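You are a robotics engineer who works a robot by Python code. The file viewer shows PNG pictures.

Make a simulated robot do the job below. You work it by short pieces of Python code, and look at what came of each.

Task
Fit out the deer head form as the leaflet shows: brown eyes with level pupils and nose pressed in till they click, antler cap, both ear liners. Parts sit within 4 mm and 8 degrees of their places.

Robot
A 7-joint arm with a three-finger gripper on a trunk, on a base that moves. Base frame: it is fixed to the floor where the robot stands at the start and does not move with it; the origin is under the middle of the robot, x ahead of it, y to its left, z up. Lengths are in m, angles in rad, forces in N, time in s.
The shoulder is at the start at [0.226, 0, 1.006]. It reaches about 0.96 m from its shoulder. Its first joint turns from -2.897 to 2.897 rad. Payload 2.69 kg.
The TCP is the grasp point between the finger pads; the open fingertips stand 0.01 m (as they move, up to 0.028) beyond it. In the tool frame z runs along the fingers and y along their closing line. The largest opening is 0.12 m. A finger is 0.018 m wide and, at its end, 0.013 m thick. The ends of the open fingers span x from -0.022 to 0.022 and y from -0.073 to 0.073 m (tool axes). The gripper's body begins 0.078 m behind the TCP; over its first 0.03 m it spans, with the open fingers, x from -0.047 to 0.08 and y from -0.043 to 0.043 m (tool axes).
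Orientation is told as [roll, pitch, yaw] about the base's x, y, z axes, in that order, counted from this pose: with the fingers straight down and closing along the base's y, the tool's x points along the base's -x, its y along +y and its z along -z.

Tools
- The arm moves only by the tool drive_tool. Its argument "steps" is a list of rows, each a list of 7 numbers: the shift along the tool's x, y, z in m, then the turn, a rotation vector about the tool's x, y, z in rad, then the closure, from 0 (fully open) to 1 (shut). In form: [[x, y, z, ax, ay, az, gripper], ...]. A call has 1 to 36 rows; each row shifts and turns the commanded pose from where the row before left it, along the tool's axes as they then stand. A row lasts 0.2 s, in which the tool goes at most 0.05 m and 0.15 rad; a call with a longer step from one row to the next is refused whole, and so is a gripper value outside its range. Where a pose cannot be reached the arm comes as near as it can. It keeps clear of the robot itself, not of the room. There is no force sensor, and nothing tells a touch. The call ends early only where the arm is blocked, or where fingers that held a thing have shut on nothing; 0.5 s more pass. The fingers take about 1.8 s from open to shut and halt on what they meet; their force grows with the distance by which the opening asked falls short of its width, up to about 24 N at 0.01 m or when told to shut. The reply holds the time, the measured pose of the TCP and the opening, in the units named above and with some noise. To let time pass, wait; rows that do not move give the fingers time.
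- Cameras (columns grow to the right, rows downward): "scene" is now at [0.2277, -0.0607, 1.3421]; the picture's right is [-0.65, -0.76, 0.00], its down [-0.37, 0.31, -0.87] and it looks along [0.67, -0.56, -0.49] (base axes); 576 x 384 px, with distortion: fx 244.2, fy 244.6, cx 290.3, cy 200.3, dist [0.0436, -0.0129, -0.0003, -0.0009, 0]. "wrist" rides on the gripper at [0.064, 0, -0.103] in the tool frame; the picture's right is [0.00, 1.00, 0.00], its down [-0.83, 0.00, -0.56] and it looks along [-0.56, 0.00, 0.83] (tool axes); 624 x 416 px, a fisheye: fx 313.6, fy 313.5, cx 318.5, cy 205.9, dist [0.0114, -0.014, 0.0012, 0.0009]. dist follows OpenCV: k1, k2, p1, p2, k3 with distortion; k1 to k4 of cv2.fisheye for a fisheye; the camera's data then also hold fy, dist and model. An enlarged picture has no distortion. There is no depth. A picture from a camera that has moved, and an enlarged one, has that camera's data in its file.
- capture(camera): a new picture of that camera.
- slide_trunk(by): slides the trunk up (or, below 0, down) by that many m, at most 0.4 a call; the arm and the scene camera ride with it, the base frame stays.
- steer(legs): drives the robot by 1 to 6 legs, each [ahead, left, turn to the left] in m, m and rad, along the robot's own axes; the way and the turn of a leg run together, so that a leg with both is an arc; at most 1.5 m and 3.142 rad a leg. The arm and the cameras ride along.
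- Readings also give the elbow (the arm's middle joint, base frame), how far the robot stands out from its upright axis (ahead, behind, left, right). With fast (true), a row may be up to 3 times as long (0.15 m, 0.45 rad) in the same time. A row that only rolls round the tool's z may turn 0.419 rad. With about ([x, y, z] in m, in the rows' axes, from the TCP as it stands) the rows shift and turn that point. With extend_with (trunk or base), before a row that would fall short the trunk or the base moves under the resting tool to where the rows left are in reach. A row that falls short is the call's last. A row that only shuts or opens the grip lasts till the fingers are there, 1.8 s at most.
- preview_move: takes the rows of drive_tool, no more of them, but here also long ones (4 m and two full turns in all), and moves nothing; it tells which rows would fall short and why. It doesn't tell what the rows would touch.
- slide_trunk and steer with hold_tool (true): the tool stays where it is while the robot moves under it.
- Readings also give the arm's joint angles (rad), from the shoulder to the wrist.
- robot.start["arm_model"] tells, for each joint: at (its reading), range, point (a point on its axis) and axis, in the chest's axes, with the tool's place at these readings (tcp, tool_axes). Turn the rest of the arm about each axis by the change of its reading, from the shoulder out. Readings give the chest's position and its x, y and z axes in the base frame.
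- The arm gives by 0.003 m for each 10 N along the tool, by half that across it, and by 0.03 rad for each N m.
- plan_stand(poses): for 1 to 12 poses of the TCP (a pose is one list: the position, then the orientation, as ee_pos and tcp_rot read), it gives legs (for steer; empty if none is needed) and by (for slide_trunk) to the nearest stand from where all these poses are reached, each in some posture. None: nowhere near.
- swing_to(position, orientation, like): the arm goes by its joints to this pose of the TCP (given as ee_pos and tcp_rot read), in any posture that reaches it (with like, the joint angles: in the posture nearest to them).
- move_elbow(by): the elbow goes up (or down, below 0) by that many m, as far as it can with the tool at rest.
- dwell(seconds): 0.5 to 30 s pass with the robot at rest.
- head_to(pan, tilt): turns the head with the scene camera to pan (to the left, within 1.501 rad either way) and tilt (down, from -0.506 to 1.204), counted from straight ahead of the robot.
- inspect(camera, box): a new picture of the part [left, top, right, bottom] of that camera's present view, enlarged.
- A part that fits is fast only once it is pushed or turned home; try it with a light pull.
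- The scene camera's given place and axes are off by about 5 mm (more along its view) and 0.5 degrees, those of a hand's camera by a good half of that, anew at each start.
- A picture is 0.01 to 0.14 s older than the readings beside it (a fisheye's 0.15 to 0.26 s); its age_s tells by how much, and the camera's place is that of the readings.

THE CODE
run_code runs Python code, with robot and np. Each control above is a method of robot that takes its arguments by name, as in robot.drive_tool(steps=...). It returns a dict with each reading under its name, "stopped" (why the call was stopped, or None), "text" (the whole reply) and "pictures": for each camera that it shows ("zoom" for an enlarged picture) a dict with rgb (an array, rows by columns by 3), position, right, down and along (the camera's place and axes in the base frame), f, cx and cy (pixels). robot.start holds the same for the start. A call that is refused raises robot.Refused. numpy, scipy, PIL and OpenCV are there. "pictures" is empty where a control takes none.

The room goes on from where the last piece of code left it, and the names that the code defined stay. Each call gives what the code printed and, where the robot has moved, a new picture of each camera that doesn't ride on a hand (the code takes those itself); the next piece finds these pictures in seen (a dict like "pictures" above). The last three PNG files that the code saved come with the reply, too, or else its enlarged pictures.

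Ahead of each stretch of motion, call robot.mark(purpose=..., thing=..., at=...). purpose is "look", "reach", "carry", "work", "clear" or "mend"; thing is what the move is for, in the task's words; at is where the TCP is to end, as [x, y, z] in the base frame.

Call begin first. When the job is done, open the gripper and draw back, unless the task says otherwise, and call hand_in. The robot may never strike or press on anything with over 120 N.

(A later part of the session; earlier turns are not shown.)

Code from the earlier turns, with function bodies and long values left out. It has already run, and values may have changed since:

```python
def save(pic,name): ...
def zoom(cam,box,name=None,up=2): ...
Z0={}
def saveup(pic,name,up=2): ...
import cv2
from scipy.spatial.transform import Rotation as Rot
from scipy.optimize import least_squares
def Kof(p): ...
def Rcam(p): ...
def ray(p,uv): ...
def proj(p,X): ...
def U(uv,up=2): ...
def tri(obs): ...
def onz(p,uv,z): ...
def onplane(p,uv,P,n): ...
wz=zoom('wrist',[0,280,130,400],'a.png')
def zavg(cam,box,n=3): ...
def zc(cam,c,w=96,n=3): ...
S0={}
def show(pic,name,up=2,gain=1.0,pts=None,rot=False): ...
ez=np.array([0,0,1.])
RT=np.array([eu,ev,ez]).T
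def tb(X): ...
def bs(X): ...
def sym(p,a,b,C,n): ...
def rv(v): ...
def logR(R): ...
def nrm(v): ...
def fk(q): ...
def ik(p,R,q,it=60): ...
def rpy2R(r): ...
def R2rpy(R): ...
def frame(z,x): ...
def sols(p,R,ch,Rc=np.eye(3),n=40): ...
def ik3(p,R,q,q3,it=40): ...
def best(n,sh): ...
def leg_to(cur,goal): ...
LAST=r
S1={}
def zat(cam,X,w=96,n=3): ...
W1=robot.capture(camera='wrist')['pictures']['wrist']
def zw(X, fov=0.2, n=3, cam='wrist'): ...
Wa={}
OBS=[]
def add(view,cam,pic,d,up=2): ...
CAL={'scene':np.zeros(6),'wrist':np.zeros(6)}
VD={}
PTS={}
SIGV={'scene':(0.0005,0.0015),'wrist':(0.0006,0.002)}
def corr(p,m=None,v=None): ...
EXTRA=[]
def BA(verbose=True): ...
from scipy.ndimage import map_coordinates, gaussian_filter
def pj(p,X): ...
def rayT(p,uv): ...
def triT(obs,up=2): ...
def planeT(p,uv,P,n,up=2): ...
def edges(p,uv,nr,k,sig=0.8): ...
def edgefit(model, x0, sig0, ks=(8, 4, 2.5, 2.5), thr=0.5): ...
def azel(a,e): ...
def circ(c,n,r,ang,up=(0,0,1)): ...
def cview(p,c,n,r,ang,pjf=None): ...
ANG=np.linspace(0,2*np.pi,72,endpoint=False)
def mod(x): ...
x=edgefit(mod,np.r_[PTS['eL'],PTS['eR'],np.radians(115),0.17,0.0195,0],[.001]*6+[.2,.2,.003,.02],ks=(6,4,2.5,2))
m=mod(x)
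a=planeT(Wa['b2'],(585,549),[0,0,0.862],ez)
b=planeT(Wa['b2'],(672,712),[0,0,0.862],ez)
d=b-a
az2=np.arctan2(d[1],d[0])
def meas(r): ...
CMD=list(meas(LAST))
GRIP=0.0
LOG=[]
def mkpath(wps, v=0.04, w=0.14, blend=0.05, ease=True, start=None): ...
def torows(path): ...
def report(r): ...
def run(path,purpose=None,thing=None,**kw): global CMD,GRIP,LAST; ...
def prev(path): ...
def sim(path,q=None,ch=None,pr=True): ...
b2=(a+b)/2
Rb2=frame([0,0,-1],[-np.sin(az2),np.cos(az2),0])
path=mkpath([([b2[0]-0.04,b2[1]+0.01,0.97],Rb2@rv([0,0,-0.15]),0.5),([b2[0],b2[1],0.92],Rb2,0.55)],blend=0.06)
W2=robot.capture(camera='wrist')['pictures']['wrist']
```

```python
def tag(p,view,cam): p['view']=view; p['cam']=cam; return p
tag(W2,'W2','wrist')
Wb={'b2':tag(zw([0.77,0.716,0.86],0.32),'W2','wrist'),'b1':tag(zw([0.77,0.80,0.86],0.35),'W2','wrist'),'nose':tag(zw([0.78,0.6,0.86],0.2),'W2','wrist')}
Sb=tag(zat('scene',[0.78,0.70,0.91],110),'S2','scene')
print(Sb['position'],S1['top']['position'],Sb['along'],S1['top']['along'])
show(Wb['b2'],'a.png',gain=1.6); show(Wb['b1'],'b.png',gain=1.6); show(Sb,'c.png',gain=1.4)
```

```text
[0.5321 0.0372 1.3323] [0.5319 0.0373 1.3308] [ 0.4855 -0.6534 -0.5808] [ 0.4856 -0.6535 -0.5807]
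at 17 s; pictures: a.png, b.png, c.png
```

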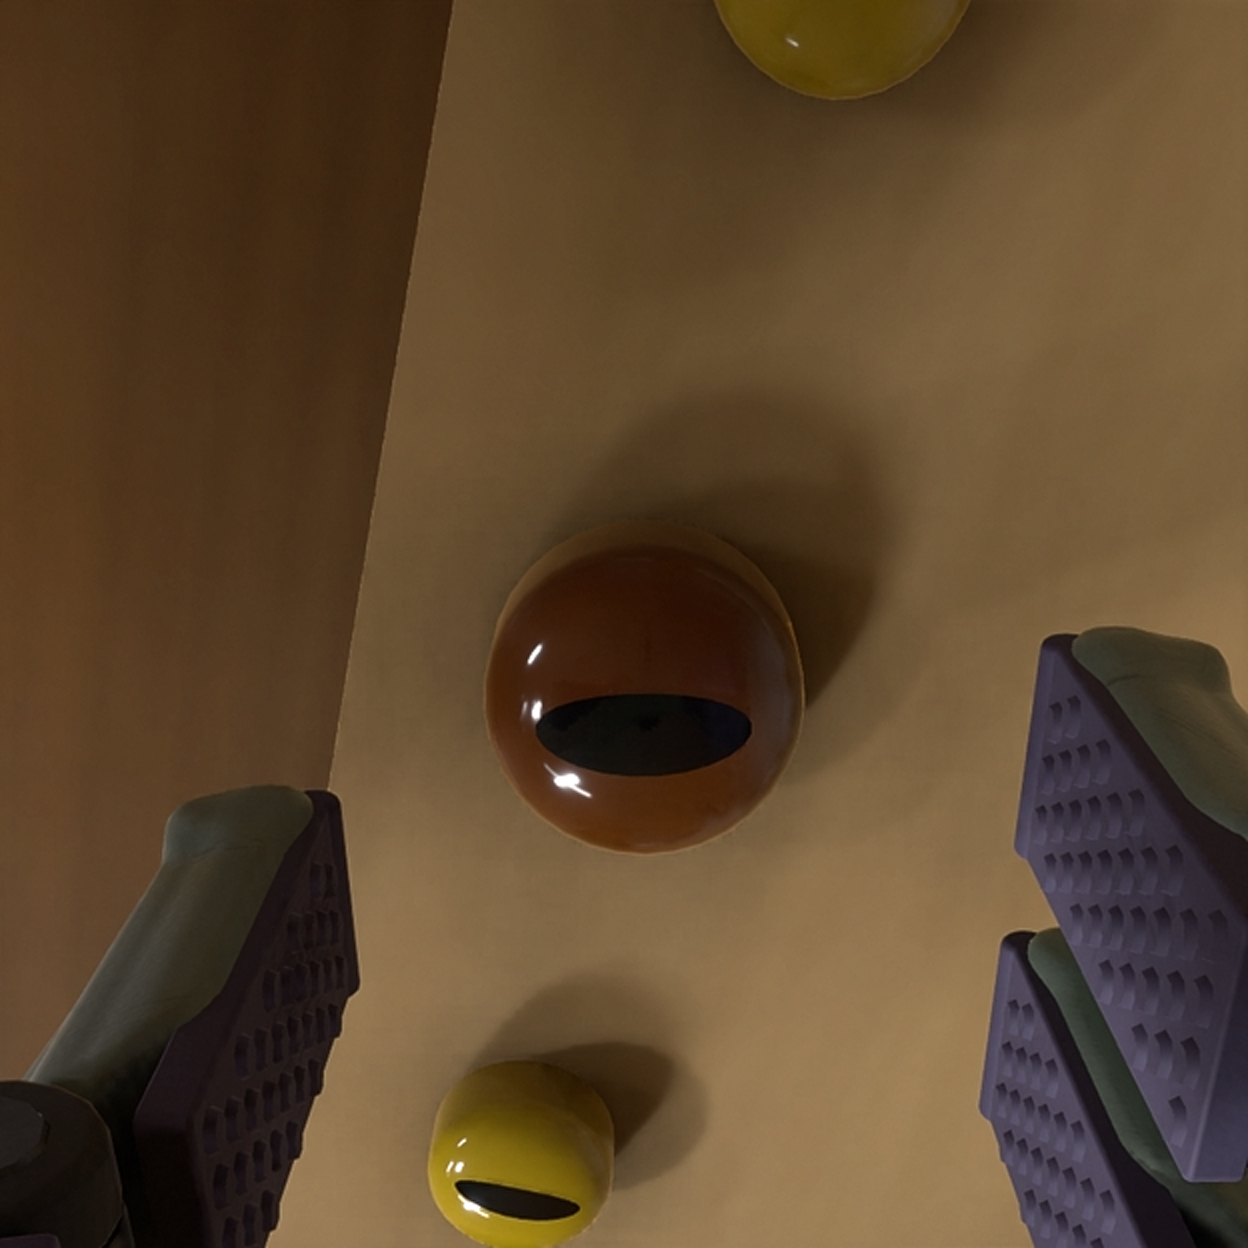

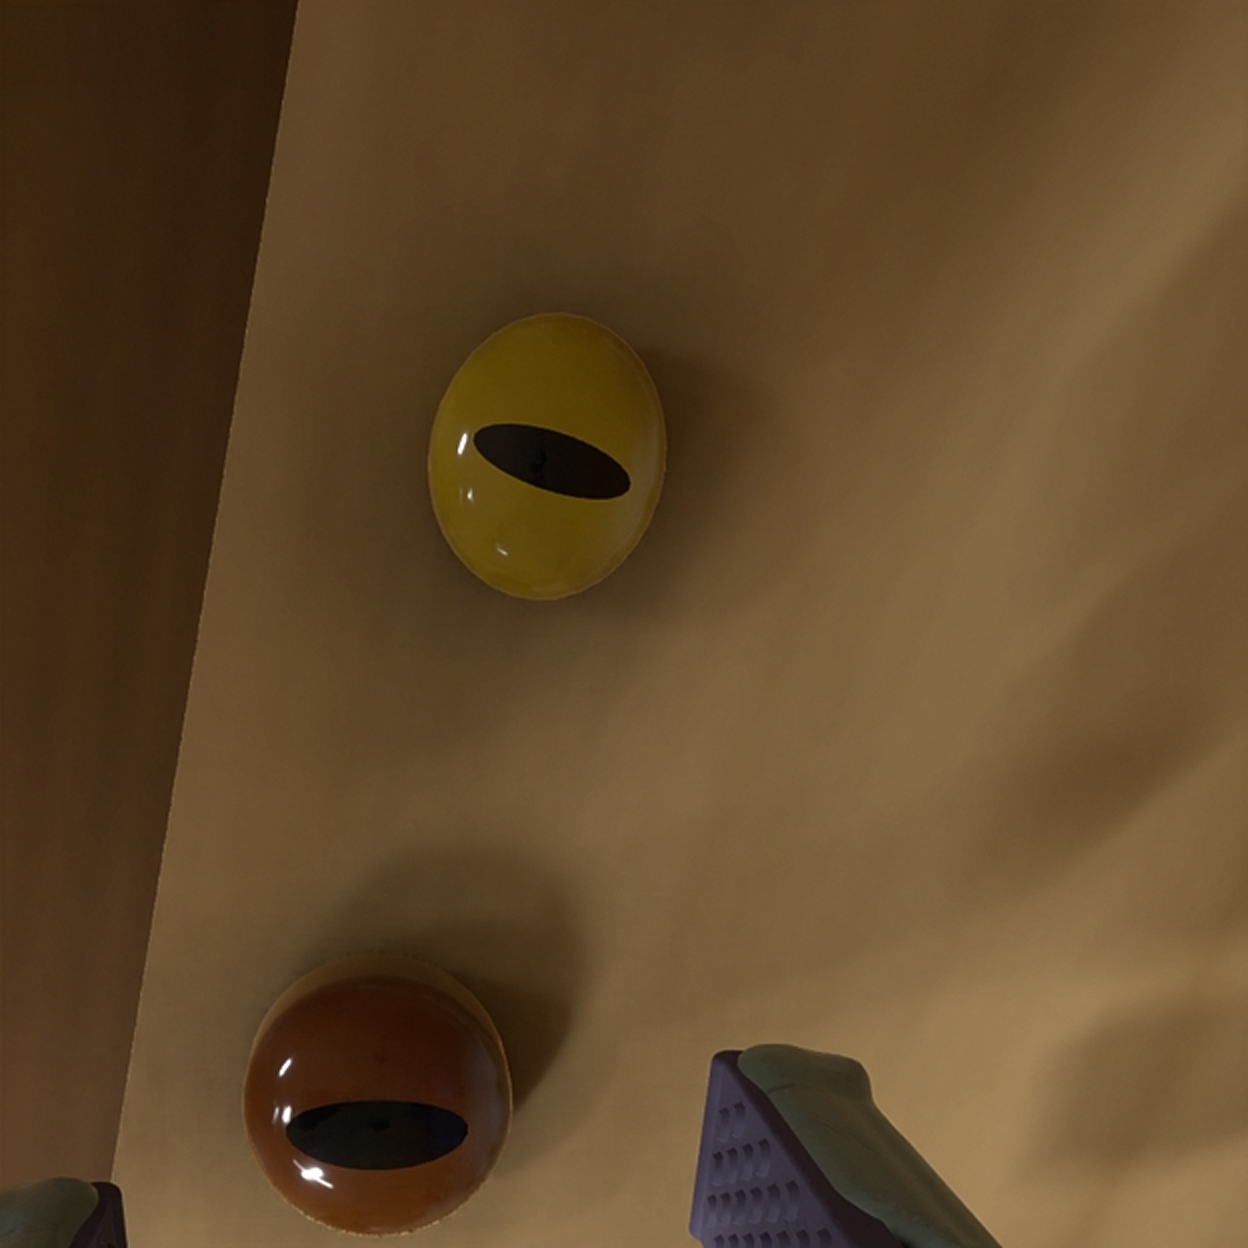

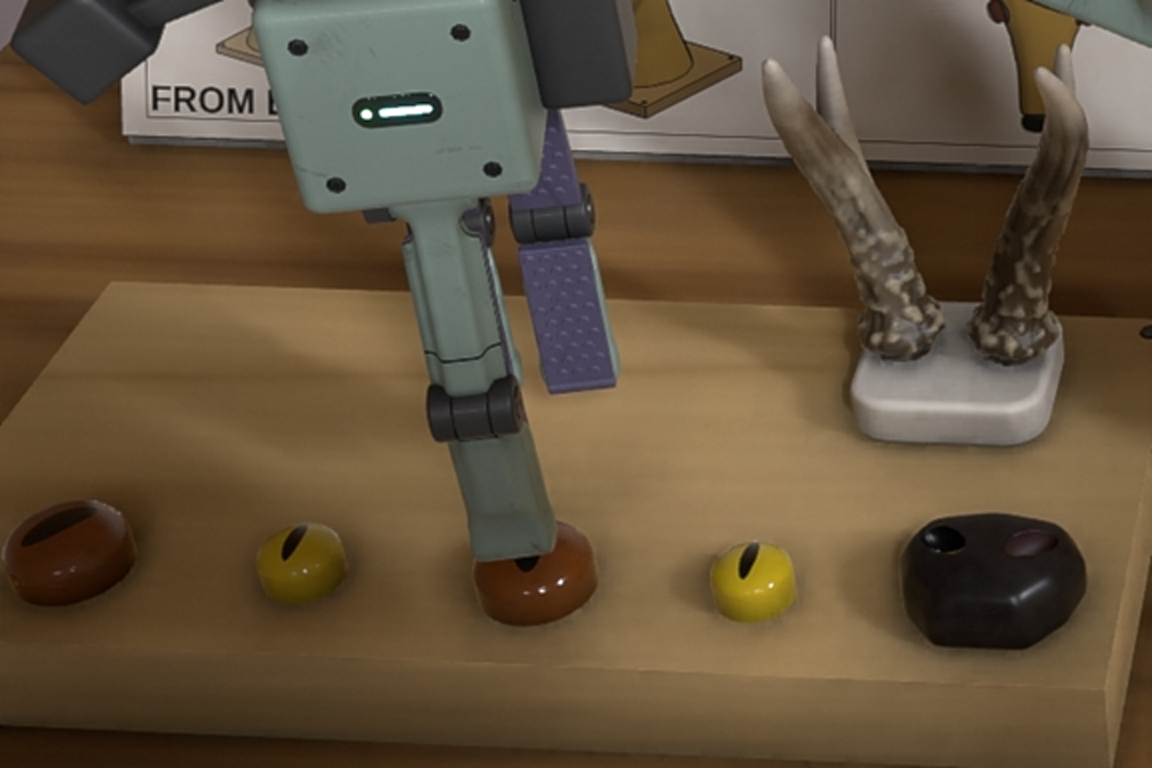

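```python
SIGV={'scene':(0.0007,0.0005),'wrist':(0.0007,0.0015)}
OBS[:]=[o for o in OBS if not (o[3] in('b2a','b2b','b1a','b1b') and o[0]=='S0') and not (o[0]=='W0' and o[3]=='hBL')]
add('W1','wrist',Wa['b2'],dict(b2a=(585,549),b2b=(674,712)))
add('W1','wrist',Wa['nose'],dict(y2a=(1054,386),y2b=(1075,459)))
add('S1','scene',S1['eyes'],dict(y1a=(592,407),y1b=(615,364)))
add('S1','scene',S1['cap'],dict(y2a=(421,637),y2b=(435,595)))
add('W2','wrist',Wb['b2'],dict(b2a=(536,732),b2b=(752,727),y2a=(455,1190),y2b=(579,1208),f1=(1002,940),f2=(980,1109)))
add('W2','wrist',Wb['b1'],dict(y1a=(475,437),y1b=(630,486)))
add('S2','scene',Sb,dict(y2a=(743,579),y2b=(755,543),y1a=(285,560),y1b=(306,525),trayS2=(1151,332),f1=(548,388),f2=(616,382),antL=(769,60),antR=(1042,68),antLb=(826,38),antRb=(1064,46)))
add('S0','scene',S0['cap'],dict(antL=(376,99),antR=(631,135),antLb=(494,97),antRb=(722,130)))
BA(False)
for n in ('b2a','b2b','y1a','y1b','y2a','y2b','trayS1','trayS2','trayC1','antL','antR','antLb','antRb','eL','eR'): print(n,PTS[n])
CAMP=np.array([0.064,0,-0.103]); CAMR=np.array([[0,1,0],[-0.8314,0,-0.5557],[-0.5557,0,0.8314]]).T
p,R=meas(LAST)
print('cam in tool',R.T@(tb(W2['position'])-p), R.T@RT.T@Rcam(W2))
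for n in ('f1','f2','b2a','b2b'): print(n,R.T@(PTS[n]-p))
for uv,y in [((1002,940),1),((980,1109),1),((1042,643),1),((1016,850),1),((338,797),-1),((359,987),-1)]:
    print(R.T@(planeT(Wb['b2'],uv,p+R[:,1]*y*0.0549/2,R[:,1])-p))
```

```text
cost 28.0 dof 67 scene [ 0.0022 -0.004  -0.0026 -0.0003  0.0008 -0.0083] wrist [-0.0023 -0.0007  0.0032 -0.0012 -0.0023  0.0049] sd [0.0014 0.0017 0.0025 0.0029 0.003  0.0027]
worst [('W0', 'trayS2', np.float64(0.86)), ('S0', 'earC1b', np.float64(0.44)), ('S1', 'y1a', np.float64(0.38)), ('S2', 'f2', np.float64(0.38)), ('S2', 'y2b', np.float64(0.37))]
b2a [0.7591 0.711  0.8644]
b2b [0.7796 0.7163 0.8641]
y1a [0.7623 0.7793 0.8615]
y1b [0.7773 0.7795 0.8611]
y2a [0.7615 0.6533 0.863 ]
y2b [0.7762 0.6536 0.8628]
trayS1 [0.7464 0.8872 0.8495]
trayS2 [0.8912 0.5603 0.8514]
trayC1 [0.7399 0.8943 0.8488]
antL [0.8375 0.6501 0.9792]
antR [0.8362 0.5768 0.9804]
antLb [0.8834 0.6477 0.9591]
antRb [0.8826 0.5793 0.9595]
eL [0.9288 0.3562 0.9948]
eR [0.9282 0.471  0.9948]
cam in tool [ 0.0625  0.0007 -0.1042] [[ 0.006  -0.8311 -0.5561]
 [ 1.      0.0034  0.0058]
 [-0.0029 -0.5561  0.8311]]
f1 [-0.0072  0.0288  0.0262]
f2 [-0.0252  0.029   0.027 ]
b2a [ 0.0004 -0.0124  0.0553]
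b2b [0.0005 0.0087 0.0555]
[-0.0041  0.0275  0.0207]
[-0.0208  0.0275  0.0206]
[0.0207 0.0275 0.0204]
[0.0043 0.0275 0.02  ]
[ 0.0045 -0.0275  0.0301]
[-0.0138 -0.0274  0.03  ]
at 17 s; pictures: none, as the robot has not moved
```

```python
import inspect as _i
def toolray(p,uv,m=None,up=2):
    m=CAL['wrist'] if m is None else m
    d=Rcam(p).T@ray(p,U(uv,up))[1]; return CAMP+CAMR@m[:3], CAMR@rv(m[3:])@d
FD_open=np.array([Rcam(W1).T@ray(W1,U(uv))[1] for uv in [(947,286),(931,358),(921,394),(904,453),(359,341),(375,408)]])
FD_55=np.array([Rcam(Wb['b2']).T@ray(Wb['b2'],U(uv))[1] for uv in [(1042,643),(1016,850),(1002,940),(980,1109),(338,797),(359,987)]])
def fing(FD,w,m):
    o=CAMP+CAMR@m[:3]; d=FD@(CAMR@rv(m[3:])).T; d=d/d[:,2:]; t=w/(d[:4,1].mean()-d[4:,1].mean()); return o+t*d
for m in (np.zeros(6),CAL['wrist']):
    print(fing(FD_open,0.1203,m).T); print(fing(FD_55,0.0549,m).T)
```

```text
[[ 0.0216  0.0049 -0.0041 -0.0204  0.0089 -0.0078]
 [ 0.0623  0.0625  0.0623  0.0623 -0.0579 -0.058 ]
 [ 0.0062  0.0062  0.0062  0.0062  0.0062  0.0062]]
[[ 0.022   0.0048 -0.0035 -0.0208  0.0094 -0.0081]
 [ 0.0297  0.0298  0.0297  0.0297 -0.0252 -0.0252]
 [ 0.0226  0.0226  0.0226  0.0226  0.0226  0.0226]]
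[[ 0.02    0.0033 -0.0058 -0.0221  0.0079 -0.0088]
 [ 0.0599  0.06    0.0598  0.0597 -0.0603 -0.0606]
 [ 0.0092  0.0092  0.0092  0.0092  0.0092  0.0092]]
[[ 0.0205  0.0033 -0.005  -0.0223  0.0083 -0.0093]
 [ 0.0273  0.0274  0.0271  0.0271 -0.0276 -0.0277]
 [ 0.0256  0.0256  0.0256  0.0256  0.0256  0.0256]]
at 17 s; pictures: none, as the robot has not moved
```

```python
FX=np.array([0.0212,0.0043,-0.0043,-0.0212,0.0085,-0.0085])
def fres(m):
    a=fing(FD_open,0.120,m); b=fing(FD_55,0.0549,m)
    return np.array([(a[:,0].mean())/0.0005,b[:,0].mean()/0.0007,(a[:4,1].mean()+a[4:,1].mean())/2/0.0003,(b[:4,1].mean()+b[4:,1].mean())/2/0.0003,(a[0,2]-0.0095)/0.001])
def BA(verbose=True):
    from collections import defaultdict
    vs=defaultdict(set)
    for o in OBS: vs[o[3]].add(o[0])
    names=[n for n in vs if len(vs[n])>1]; ob=[o for o in OBS if o[3] in names]
    views=sorted({o[0] for o in ob}); vc={o[0]:o[1] for o in ob}
    X0=[bs(PTS[n]) if n in PTS else tri([(o[2],o[4]) for o in ob if o[3]==n])[0] for n in names]
    vi=np.array([views.index(o[0]) for o in ob]); ni=np.array([names.index(o[3]) for o in ob]); ci=np.array([o[1]=='wrist' for o in ob],int)
    Rs=np.array([Rcam(o[2]) for o in ob]); Ps=np.array([o[2]['position'] for o in ob]); D=np.array([Rcam(o[2]).T@ray(o[2],o[4])[1] for o in ob])
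    sg=np.array([max(0.7/o[2]['f'],0.0003) for o in ob]); nv=len(views)
    sv=np.array([[SIGV[vc[v]][0]]*3+[SIGV[vc[v]][1]]*3 for v in views]); sm=np.array([[.004,.004,.007,.007,.007,.007],[.0025,.0025,.004,.005,.005,.005]])
    def res(x,raw=False):
        m=x[:12].reshape(2,6); v=x[12:12+6*nv].reshape(nv,6); X=x[12+6*nv:].reshape(-1,3)
        d=m[ci]+v[vi]; c=np.einsum('nij,ni->nj',Rs,X[ni]-Ps)-d[:,:3]; c=Rot.from_rotvec(d[:,3:]).apply(c,inverse=True)
        L=np.linalg.norm(c,axis=1)[:,None]; e=(c/L-D)
        if raw: return np.linalg.norm(e*L,axis=1)
        e=e/np.sqrt(sg[:,None]**2+(0.0001/L)**2); k=np.linalg.norm(e,axis=1)[:,None]; e=e/(1+k**2/9)**0.25
        XT=tb(X); P={n:XT[i] for i,n in enumerate(names)}
        return np.concatenate([e.ravel(),(m/sm).ravel(),(v/sv).ravel(),fres(m[1])]+[np.atleast_1d(f(P)) for f in EXTRA])
    x0=np.r_[CAL['scene'],CAL['wrist'],np.ravel([VD.get(v,np.zeros(6)) for v in views]),np.ravel(X0)]
    s=least_squares(res,x0,x_scale=0.001,method='trf'); x=s.x
    cov=np.linalg.pinv(s.jac.T@s.jac); sd=np.sqrt(np.diag(cov))
    CAL['scene'],CAL['wrist']=x[:6],x[6:12]
    for i,v in enumerate(views): VD[v]=x[12+6*i:18+6*i]
    for i,n in enumerate(names): PTS[n]=tb(x[12+6*nv+3*i:][:3])
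    e=res(x,True)
    print('cost',round(2*s.cost,1),'dof',2*len(ob)-3*len(names),'scene',CAL['scene'],'wrist',CAL['wrist'],'sd',sd[6:12])
    print('worst',[(ob[i][0],ob[i][3],round(float(e[i])*1e3,2)) for i in np.argsort(-e)[:5]])
    if verbose:
        for i,n in enumerate(names):
            if verbose is True or n in verbose: print(n,PTS[n],sd[12+6*nv+3*i:][:3])
EXTRA[:]=[lambda P:np.array([P['trayS1'][2]-P['trayS2'][2],P['trayC1'][2]-P['trayC3'][2],P['eL'][2]-P['eR'][2],P['trayC1b'][2]-P['earC1b'][2]])/np.array([.0003,.0005,.0003,.001])]
BA(['b2a','b2b','trayS1','trayC1','trayC3','eL','eR','b1a','b1b'])
def toolT(pic):
    q=corr(pic); m=CAL['wrist']; Rt=RT.T@Rcam(q)@(CAMR@rv(m[3:])).T; return tb(q['position'])-Rt@(CAMP+CAMR@m[:3]),Rt
_u,_s,_v=np.linalg.svd(CAMR); CAMR=_u@_v
pt,Rt=toolT(W2); print('tool by camera',pt,logR(Rt@CMD[1].T),'meas',meas(LAST)[0],'cmd',CMD[0])
b2=(PTS['b2a']+PTS['b2b'])/2; print('eye in tool',Rt.T@(b2-pt),Rt.T@(PTS['b2b']-PTS['b2a']))
```

```text
cost 32.5 dof 67 scene [ 0.0038 -0.0026 -0.0033  0.0003 -0.0014 -0.0061] wrist [-0.0023 -0.0016  0.0032 -0.0014 -0.0007  0.0056] sd [0.0004 0.0007 0.0008 0.0027 0.0024 0.0022]
worst [('S0', 'earC1b', 0.55), ('W0', 'trayS2', 0.47), ('S2', 'f2', 0.42), ('S1', 'y1b', 0.41), ('S2', 'y2b', 0.4)]
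eL [0.9284 0.3559 0.9938] [0.0016 0.0017 0.0017]
eR [0.9283 0.471  0.9938] [0.0015 0.0015 0.0016]
trayS1 [0.7449 0.8873 0.8504] [0.0014 0.0009 0.0015]
trayC1 [0.7385 0.8945 0.8496] [0.0016 0.001  0.0017]
trayC3 [0.8985 0.8949 0.8496] [0.0021 0.0013 0.0018]
b1a [0.7614 0.8517 0.8638] [0.0013 0.0011 0.0016]
b1b [0.7765 0.8378 0.864 ] [0.0012 0.0011 0.0016]
b2a [0.7589 0.7116 0.8638] [0.0007 0.0008 0.0013]
b2b [0.7793 0.7169 0.8635] [0.0007 0.0008 0.0014]
tool by camera [0.7725 0.7128 0.9204] [-0.0017 -0.0002  0.0041] meas [0.7714 0.7138 0.9196] cmd [0.7704 0.7165 0.92  ]
eye in tool [ 0.0024 -0.0029  0.0568] [0.     0.0211 0.0003]
at 17 s; pictures: none, as the robot has not moved
```

```python
CMD[0]=np.array([0.7721,0.7132,0.9201])
tgt=CMD[0]+CMD[1]@np.array([0.0024,-0.0029,0.0408])
run(mkpath([(tgt+[0,0,0.02],None,0.6),(tgt,None,0.65)],v=0.018,blend=0.01),'reach','brown eye')
W3=tag(zw(b2,0.36),'W3','wrist'); Sc=tag(zat('scene',b2+[0,0,0.01],60),'S3','scene')
show(W3,'a.png',gain=1.6,pts=pj(W3,[PTS['b2a'],PTS['b2b']])); show(Sc,'b.png',gain=1.4)
```

```text
t 18.1 stopped None | tcp [0.7694 0.7173 0.8794] err mm [0.7 2.5 0.1] mrad [-2.2  0.5 -1.1] grip 0.0416 
  q [0.257, 1.801, -1.557, 1.4, -1.347, 1.625, -0.668] elbow [0.5929 0.4013 1.0912] chest [0.1432 0.4586 1.0059]
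at 18 s; pictures: scene, a.png, b.png
```

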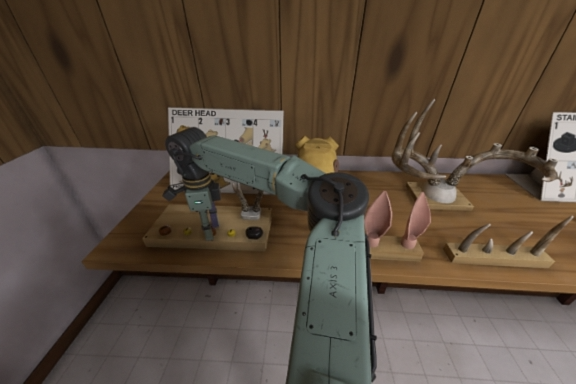

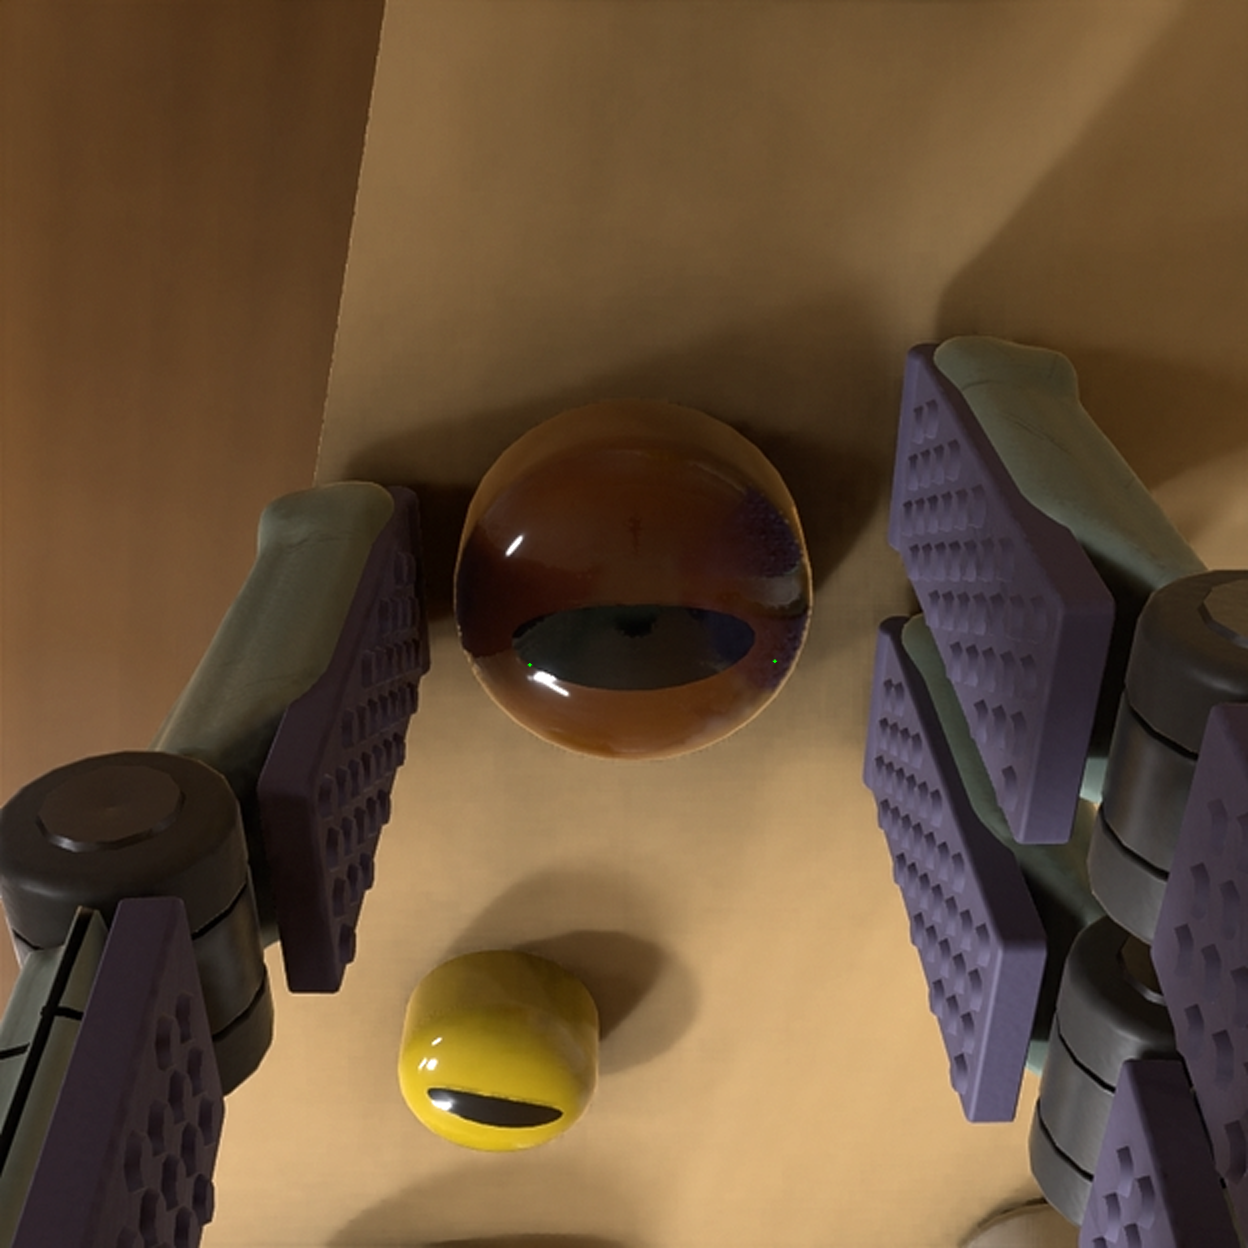

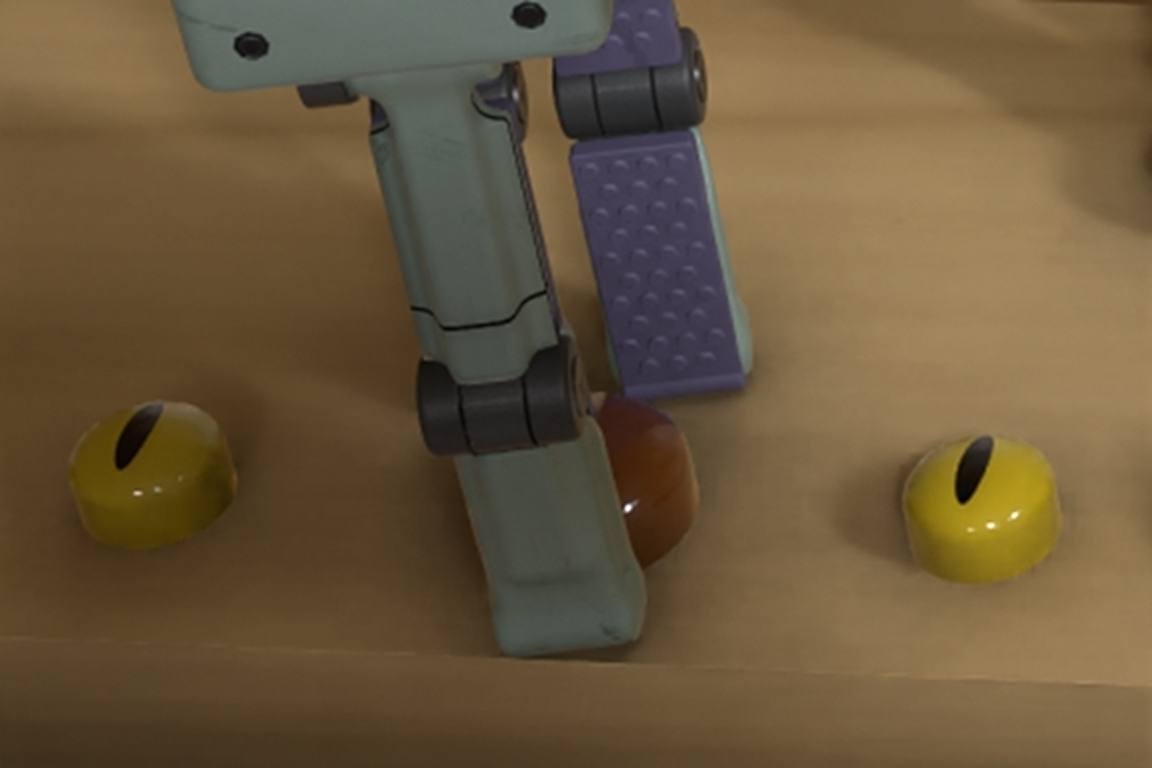

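```python
def midray(p,a,b):
    o,d1=toolray(p,a); o,d2=toolray(p,b); return o,nrm(d1+d2),np.arccos(d1@d2)
o,d2,a2=midray(Wb['b2'],(536,732),(752,727)); o,d3,a3=midray(W3,(513,641),(755,637))
L=0.0211
print('W2',o+d2*L/2/np.tan(a2/2),'W3',o+d3*L/2/np.tan(a3/2))
print('tool from cam reading',toolT(W3)[0],'meas',meas(LAST)[0],'cmd',CMD[0])
def fkT(r):
    Rc=RT.T@np.array(r['chest axes']).T; p,R,_,_=fk(np.array(r['joint angles'])); return Rc@p,Rc@R
for c,Rc_,r in LOG: print(fkT(r)[0]-c, logR(fkT(r)[1]@Rc_.T))
SIGV={'scene':(0.001,0.0005),'wrist':(0.001,0.002)}
add('W3','wrist',W3,dict(b2a=(513,641),b2b=(755,637),y2a=(428,1095),y2b=(563,1114),f3=(882,622),f4=(864,778)))
add('S3','scene',Sc,dict(y1a=(119,470),y1b=(159,404),y2a=(962,504),y2b=(988,436),f3=(624,392),f4=(745,382)))
BA(['b2a','b2b','trayS1','trayC1','eL','eR','f3','f4'])
for w in (W2,W3):
    pt,Rt=toolT(w); print(pt,logR(Rt@CMD[1].T),Rt.T@((PTS['b2a']+PTS['b2b'])/2-pt))
```

```text
W2 [ 0.0024 -0.0029  0.0568] W3 [-0.0016 -0.0018  0.0191]
tool from cam reading [0.7688 0.7168 0.8803] meas [0.7694 0.7173 0.8794] cmd [0.7687 0.7148 0.8793]
[-0.1423 -0.4615 -1.0071] [-0.0011  0.0016  0.0019]
[-0.1428 -0.4568 -1.0054] [-0.0024 -0.0002  0.0006]
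cost 36.8 dof 85 scene [ 0.0024 -0.0019 -0.0026 -0.0002 -0.0008 -0.0058] wrist [-0.0024 -0.0014  0.0032  0.0003  0.0003  0.0052] sd [0.0004 0.0007 0.0008 0.0028 0.0026 0.0024]
worst [('S0', 'earC1b', 0.54), ('S2', 'y2b', 0.46), ('S2', 'f2', 0.43), ('S1', 'y1a', 0.38), ('S1', 'y1b', 0.38)]
eL [0.9282 0.3569 0.9926] [0.0017 0.0019 0.0017]
eR [0.9281 0.4719 0.9926] [0.0016 0.0017 0.0017]
trayS1 [0.7448 0.8881 0.8494] [0.0014 0.001  0.0016]
trayC1 [0.7384 0.8953 0.8486] [0.0017 0.0011 0.0018]
b2a [0.7581 0.7123 0.8633] [0.0007 0.0008 0.0013]
b2b [0.7784 0.7176 0.863 ] [0.0007 0.0008 0.0014]
f3 [0.7919 0.7164 0.8522] [0.0007 0.0009 0.0015]
f4 [0.7962 0.6989 0.8516] [0.0007 0.0009 0.0014]
[0.7717 0.7132 0.9197] [-0.0009  0.0001  0.004 ] [ 0.0026 -0.0029  0.0565]
[0.7697 0.7164 0.8813] [-0.0043 -0.0023  0.0033] [-0.001  -0.0018  0.0181]
at 18 s; pictures: none, as the robot has not moved
```

```python
tgt=CMD[0]+CMD[1]@np.array([-0.001,-0.0016,0.002])
run([(tgt,CMD[1],0.65),(tgt,CMD[1],0.68),(tgt,CMD[1],1.0)],'reach','brown eye')
W4=tag(zw(b2,0.36),'W4','wrist'); Sd=tag(zat('scene',b2+[0,0,0.01],60),'S4','scene')
show(W4,'a.png',gain=1.6); show(Sd,'b.png',gain=1.4)
```

```text
t 19.2 stopped None | tcp [0.7675 0.7148 0.8802] err mm [0.1 1.3 2.9] mrad [ 3.2 -0.2 -0.1] grip 0.0308 
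  q [0.265, 1.799, -1.553, 1.412, -1.346, 1.621, -0.663] elbow [0.5907 0.4006 1.0909] chest [0.1429 0.4586 1.0059]
at 19 s; pictures: scene, a.png, b.png
```

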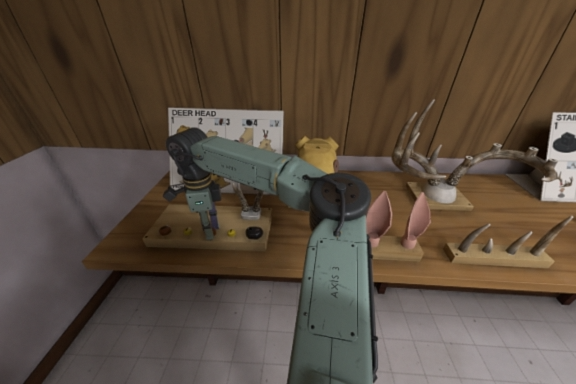

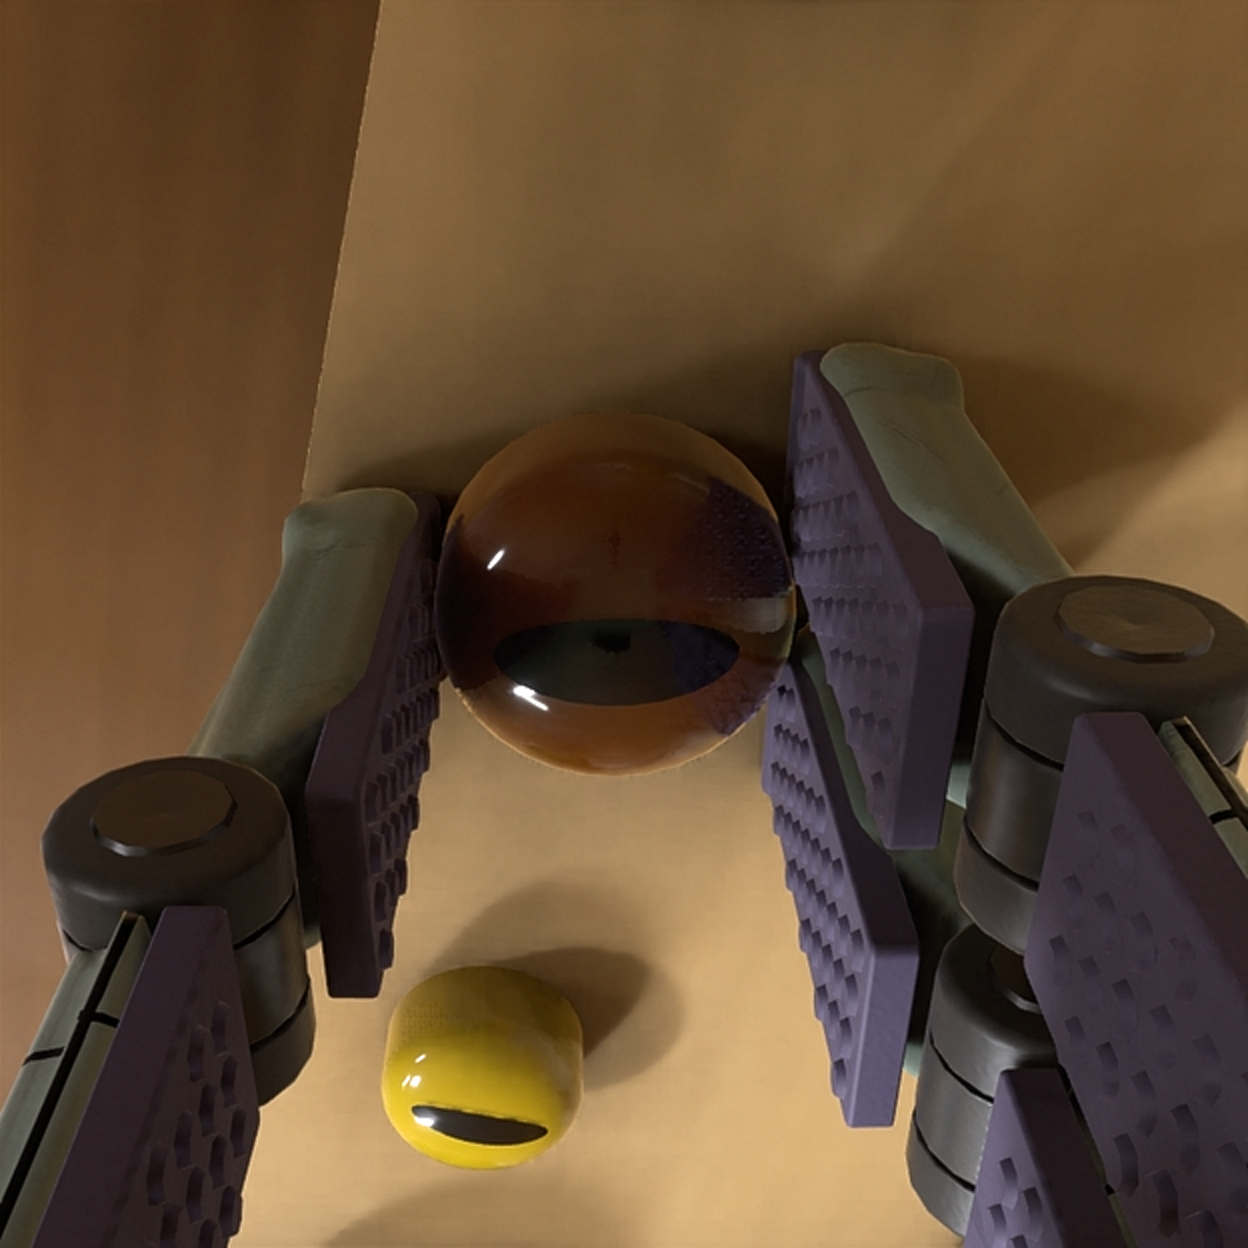

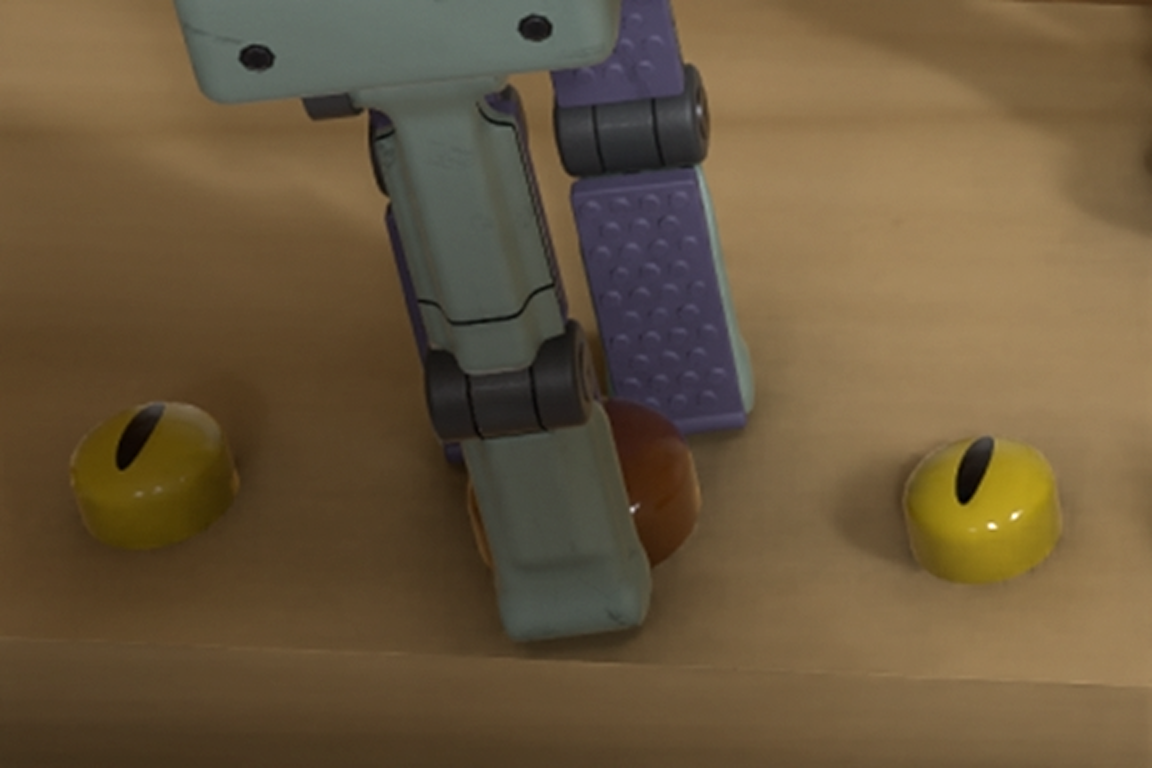

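```python
p0=CMD[0].copy()
run(mkpath([(p0+[0,0,0.03],None,None),(p0+[-0.01,0,0.07],None,None)],v=0.02,blend=0.01),'carry','brown eye')
def zt(Xt,fov=0.3,view=None,n=3):
    p=robot.capture(camera='wrist')['pictures']['wrist']; R=Rcam(p)@CAMR.T; X=tb(p['position']+R@(np.array(Xt)-CAMP))
    return tag(zw(X,fov,n),view,'wrist')
W5=zt([0,0,0.024],0.22,'W5'); show(W5,'a.png',gain=1.6)
Se=tag(zat('scene',CMD[0]+[-0.03,-0.04,0.17],170),'S5','scene')
P=sim([(CMD[0],CMD[1],1)],pr=False)[0][2]
show(Se,'b.png',gain=1.4,pts=pj(Se,P[3:])); print(Se['f'],(P[5]-tb(Se['position']))@tb(Se['along']))
```

```text
t 20.6 stopped None | tcp [0.7572 0.7144 0.9463] err mm [-0.2  0.9 -1. ] mrad [ 3.4 -1.2 -0.1] grip 0.0308 
  q [0.262, 1.888, -1.484, 1.379, -1.274, 1.71, -0.665] elbow [0.5821 0.4061 1.1226] chest [0.1434 0.4586 1.0058]
835.2 0.4981328772478505
at 21 s; pictures: scene, a.png, b.png
```

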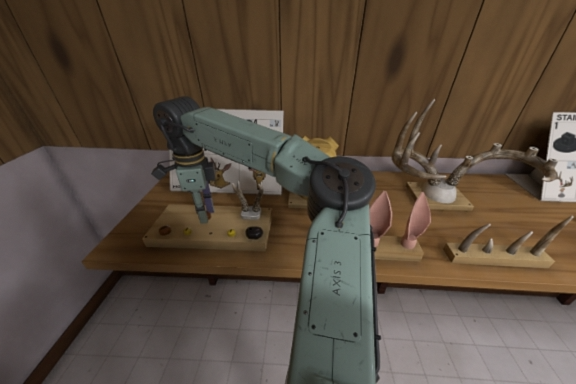

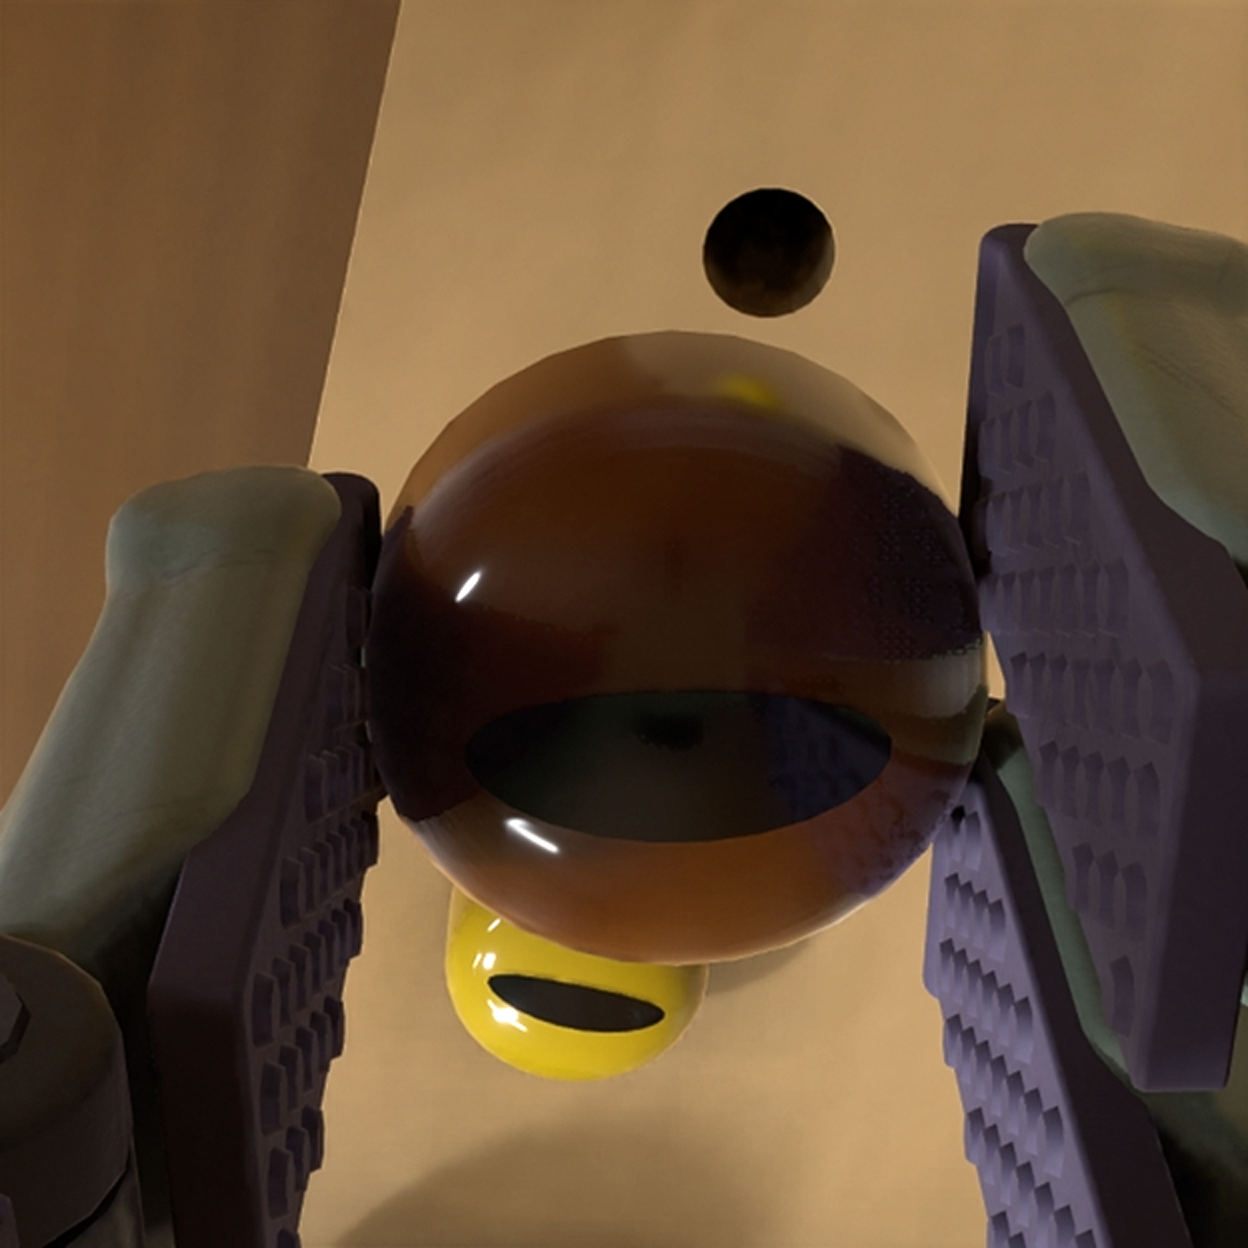

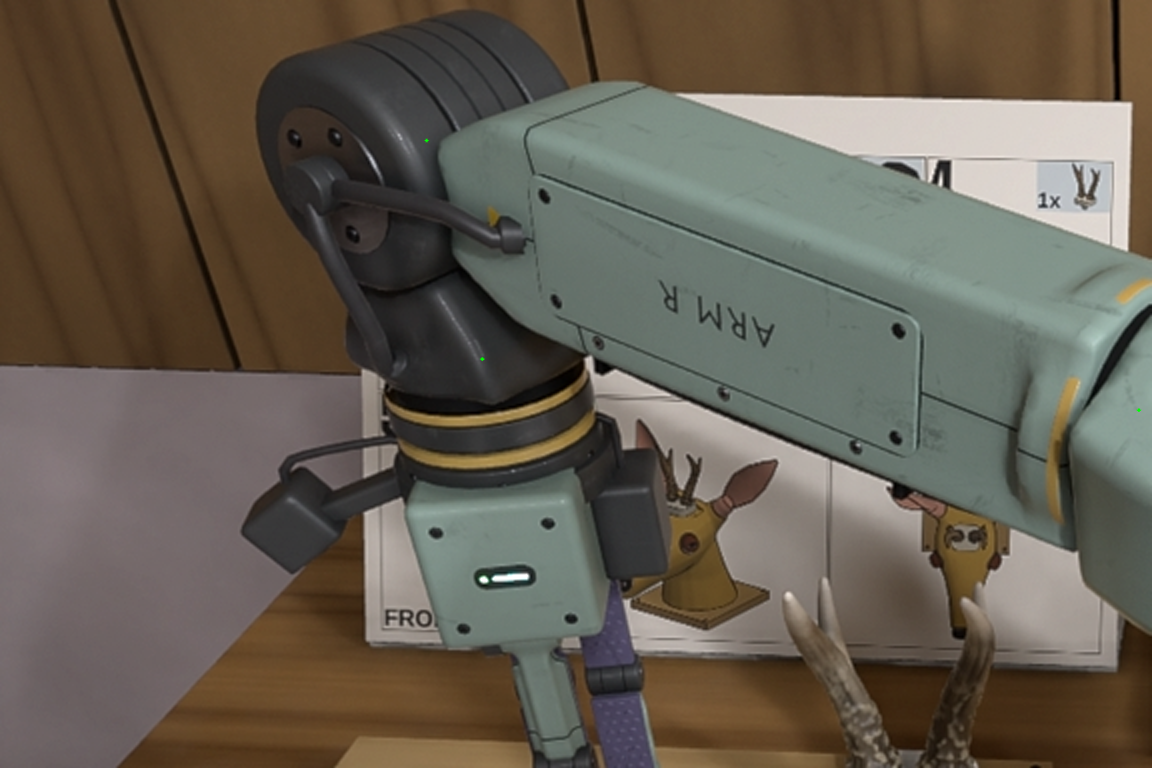

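```python
def support(p,X,pjf,angs=ANG):
    uv=pjf(p,X); n=np.stack([np.cos(angs),np.sin(angs)],1); s=uv@n.T
    w=np.exp((s-s.max(0))/0.02); pts=(w.T@uv)/w.sum(0)[:,None]
    return (p,pts,np.stack([-n[:,1],n[:,0]],1))
A2=np.linspace(0,2*np.pi,96,endpoint=False)
def eyeshape(s):
    r0,r1,h1,h2,pa,pb,ex=s
    t=np.linspace(0,np.pi/2,16); rr=np.r_[r0,r1*np.abs(np.cos(t))**ex]; zz=np.r_[0,h1+h2*np.sin(t)**ex]
    X=np.concatenate([np.stack([r*np.cos(A2),r*np.sin(A2),np.full(96,z)],1) for r,z in zip(rr,zz)])
    def pup(a):
        x,y=pa*np.cos(a),pb*np.sin(a); return np.stack([x,y,h1+h2*np.abs(1-(np.hypot(x,y)/r1)**(2/ex))**(ex/2)],1)
    return X,pup(ANG),pup(ANG+0.01)
def eyeviews(p,c,R,sh,pjf):
    X,a,b=sh; ua=pjf(p,a@R.T+c); return [support(p,X@R.T+c,pjf),(p,ua,pjf(p,b@R.T+c)-ua)]
add('W5','wrist',W5,dict(y2a=(488,986),y2b=(664,1016)))
pics=[Wa['b2'],Wb['b2'],W3,S1['eyes']]
def mod(x):
    sh=eyeshape(x[:7]); out=[]
    for i,p in enumerate(pics): out+=eyeviews(p,x[7:10]+x[11+3*i:14+3*i],rv([0,0,x[10]]),sh,pj)
    return out
b2=(PTS['b2a']+PTS['b2b'])/2
x=edgefit(mod,np.r_[0.016,0.016,0.009,0.007,0.0105,0.004,1.0,b2[:2],0.849,az2,np.zeros(12)],[.001,.001,.002,.002,.001,.001,.3,.001,.001,.001,.05]+[.0002]*12,ks=(5,3,2,2))
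print(x[:11]*1000); ESH=x[:7]; SH=eyeshape(ESH); m=mod(x)
show(Wa['b2'],'a.png',gain=1.6,pts=np.r_[m[0][1],m[1][1]])
def pjt(p,X):
    m=CAL['wrist']; c=(np.atleast_2d(X)-(CAMP+CAMR@m[:3]))@(CAMR@rv(m[3:]))
    return proj(p,p['position']+c@Rcam(p).T)
RE0=np.array([[0,1,0],[1,0,0],[0,0,-1.]]).T
def eye_in_hand(p,c0=(0,0,0.032),R0=RE0,ks=(10,6,3,2,2),name=None):
    mod=lambda x:eyeviews(p,x[:3],rv(x[3:])@R0,SH,pjt)
    x=edgefit(mod,np.r_[c0,0,0,0],[.003,.003,.003,.1,.1,.1],ks=ks); m=mod(x); print('eye base in tool',x[:3],'rot deg',np.degrees(x[3:]))
    if name: show(p,name,gain=1.6,pts=np.r_[m[0][1],m[1][1]])
    return x[:3],rv(x[3:])@R0
eye_in_hand(W4); EC,ER=eye_in_hand(W5,name='b.png')
```

```text
code31:9: RuntimeWarning: divide by zero encountered in power
  t=np.linspace(0,np.pi/2,16); rr=np.r_[r0,r1*np.abs(np.cos(t))**ex]; zz=np.r_[0,h1+h2*np.sin(t)**ex]
code31:15: RuntimeWarning: invalid value encountered in matmul
  X,a,b=sh; ua=pjf(p,a@R.T+c); return [support(p,X@R.T+c,pjf),(p,ua,pjf(p,b@R.T+c)-ua)]
edgefit n 573 median px 0.04 inl 0.99
[ 16.023   15.788    6.0056  10.0935  10.4225   4.1945 848.19   768.0482 715.0136 849.033  256.4529]
edgefit n 144 median px 0.02 inl 0.97
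eye base in tool [-0.0002  0.0003  0.0298] rot deg [ 0.1544 -0.0593 -0.5709]
edgefit n 140 median px 0.2 inl 0.95
eye base in tool [-0.0002  0.0003  0.0294] rot deg [ 0.1895 -0.7349 -0.6842]
at 21 s; pictures: a.png, b.png
```

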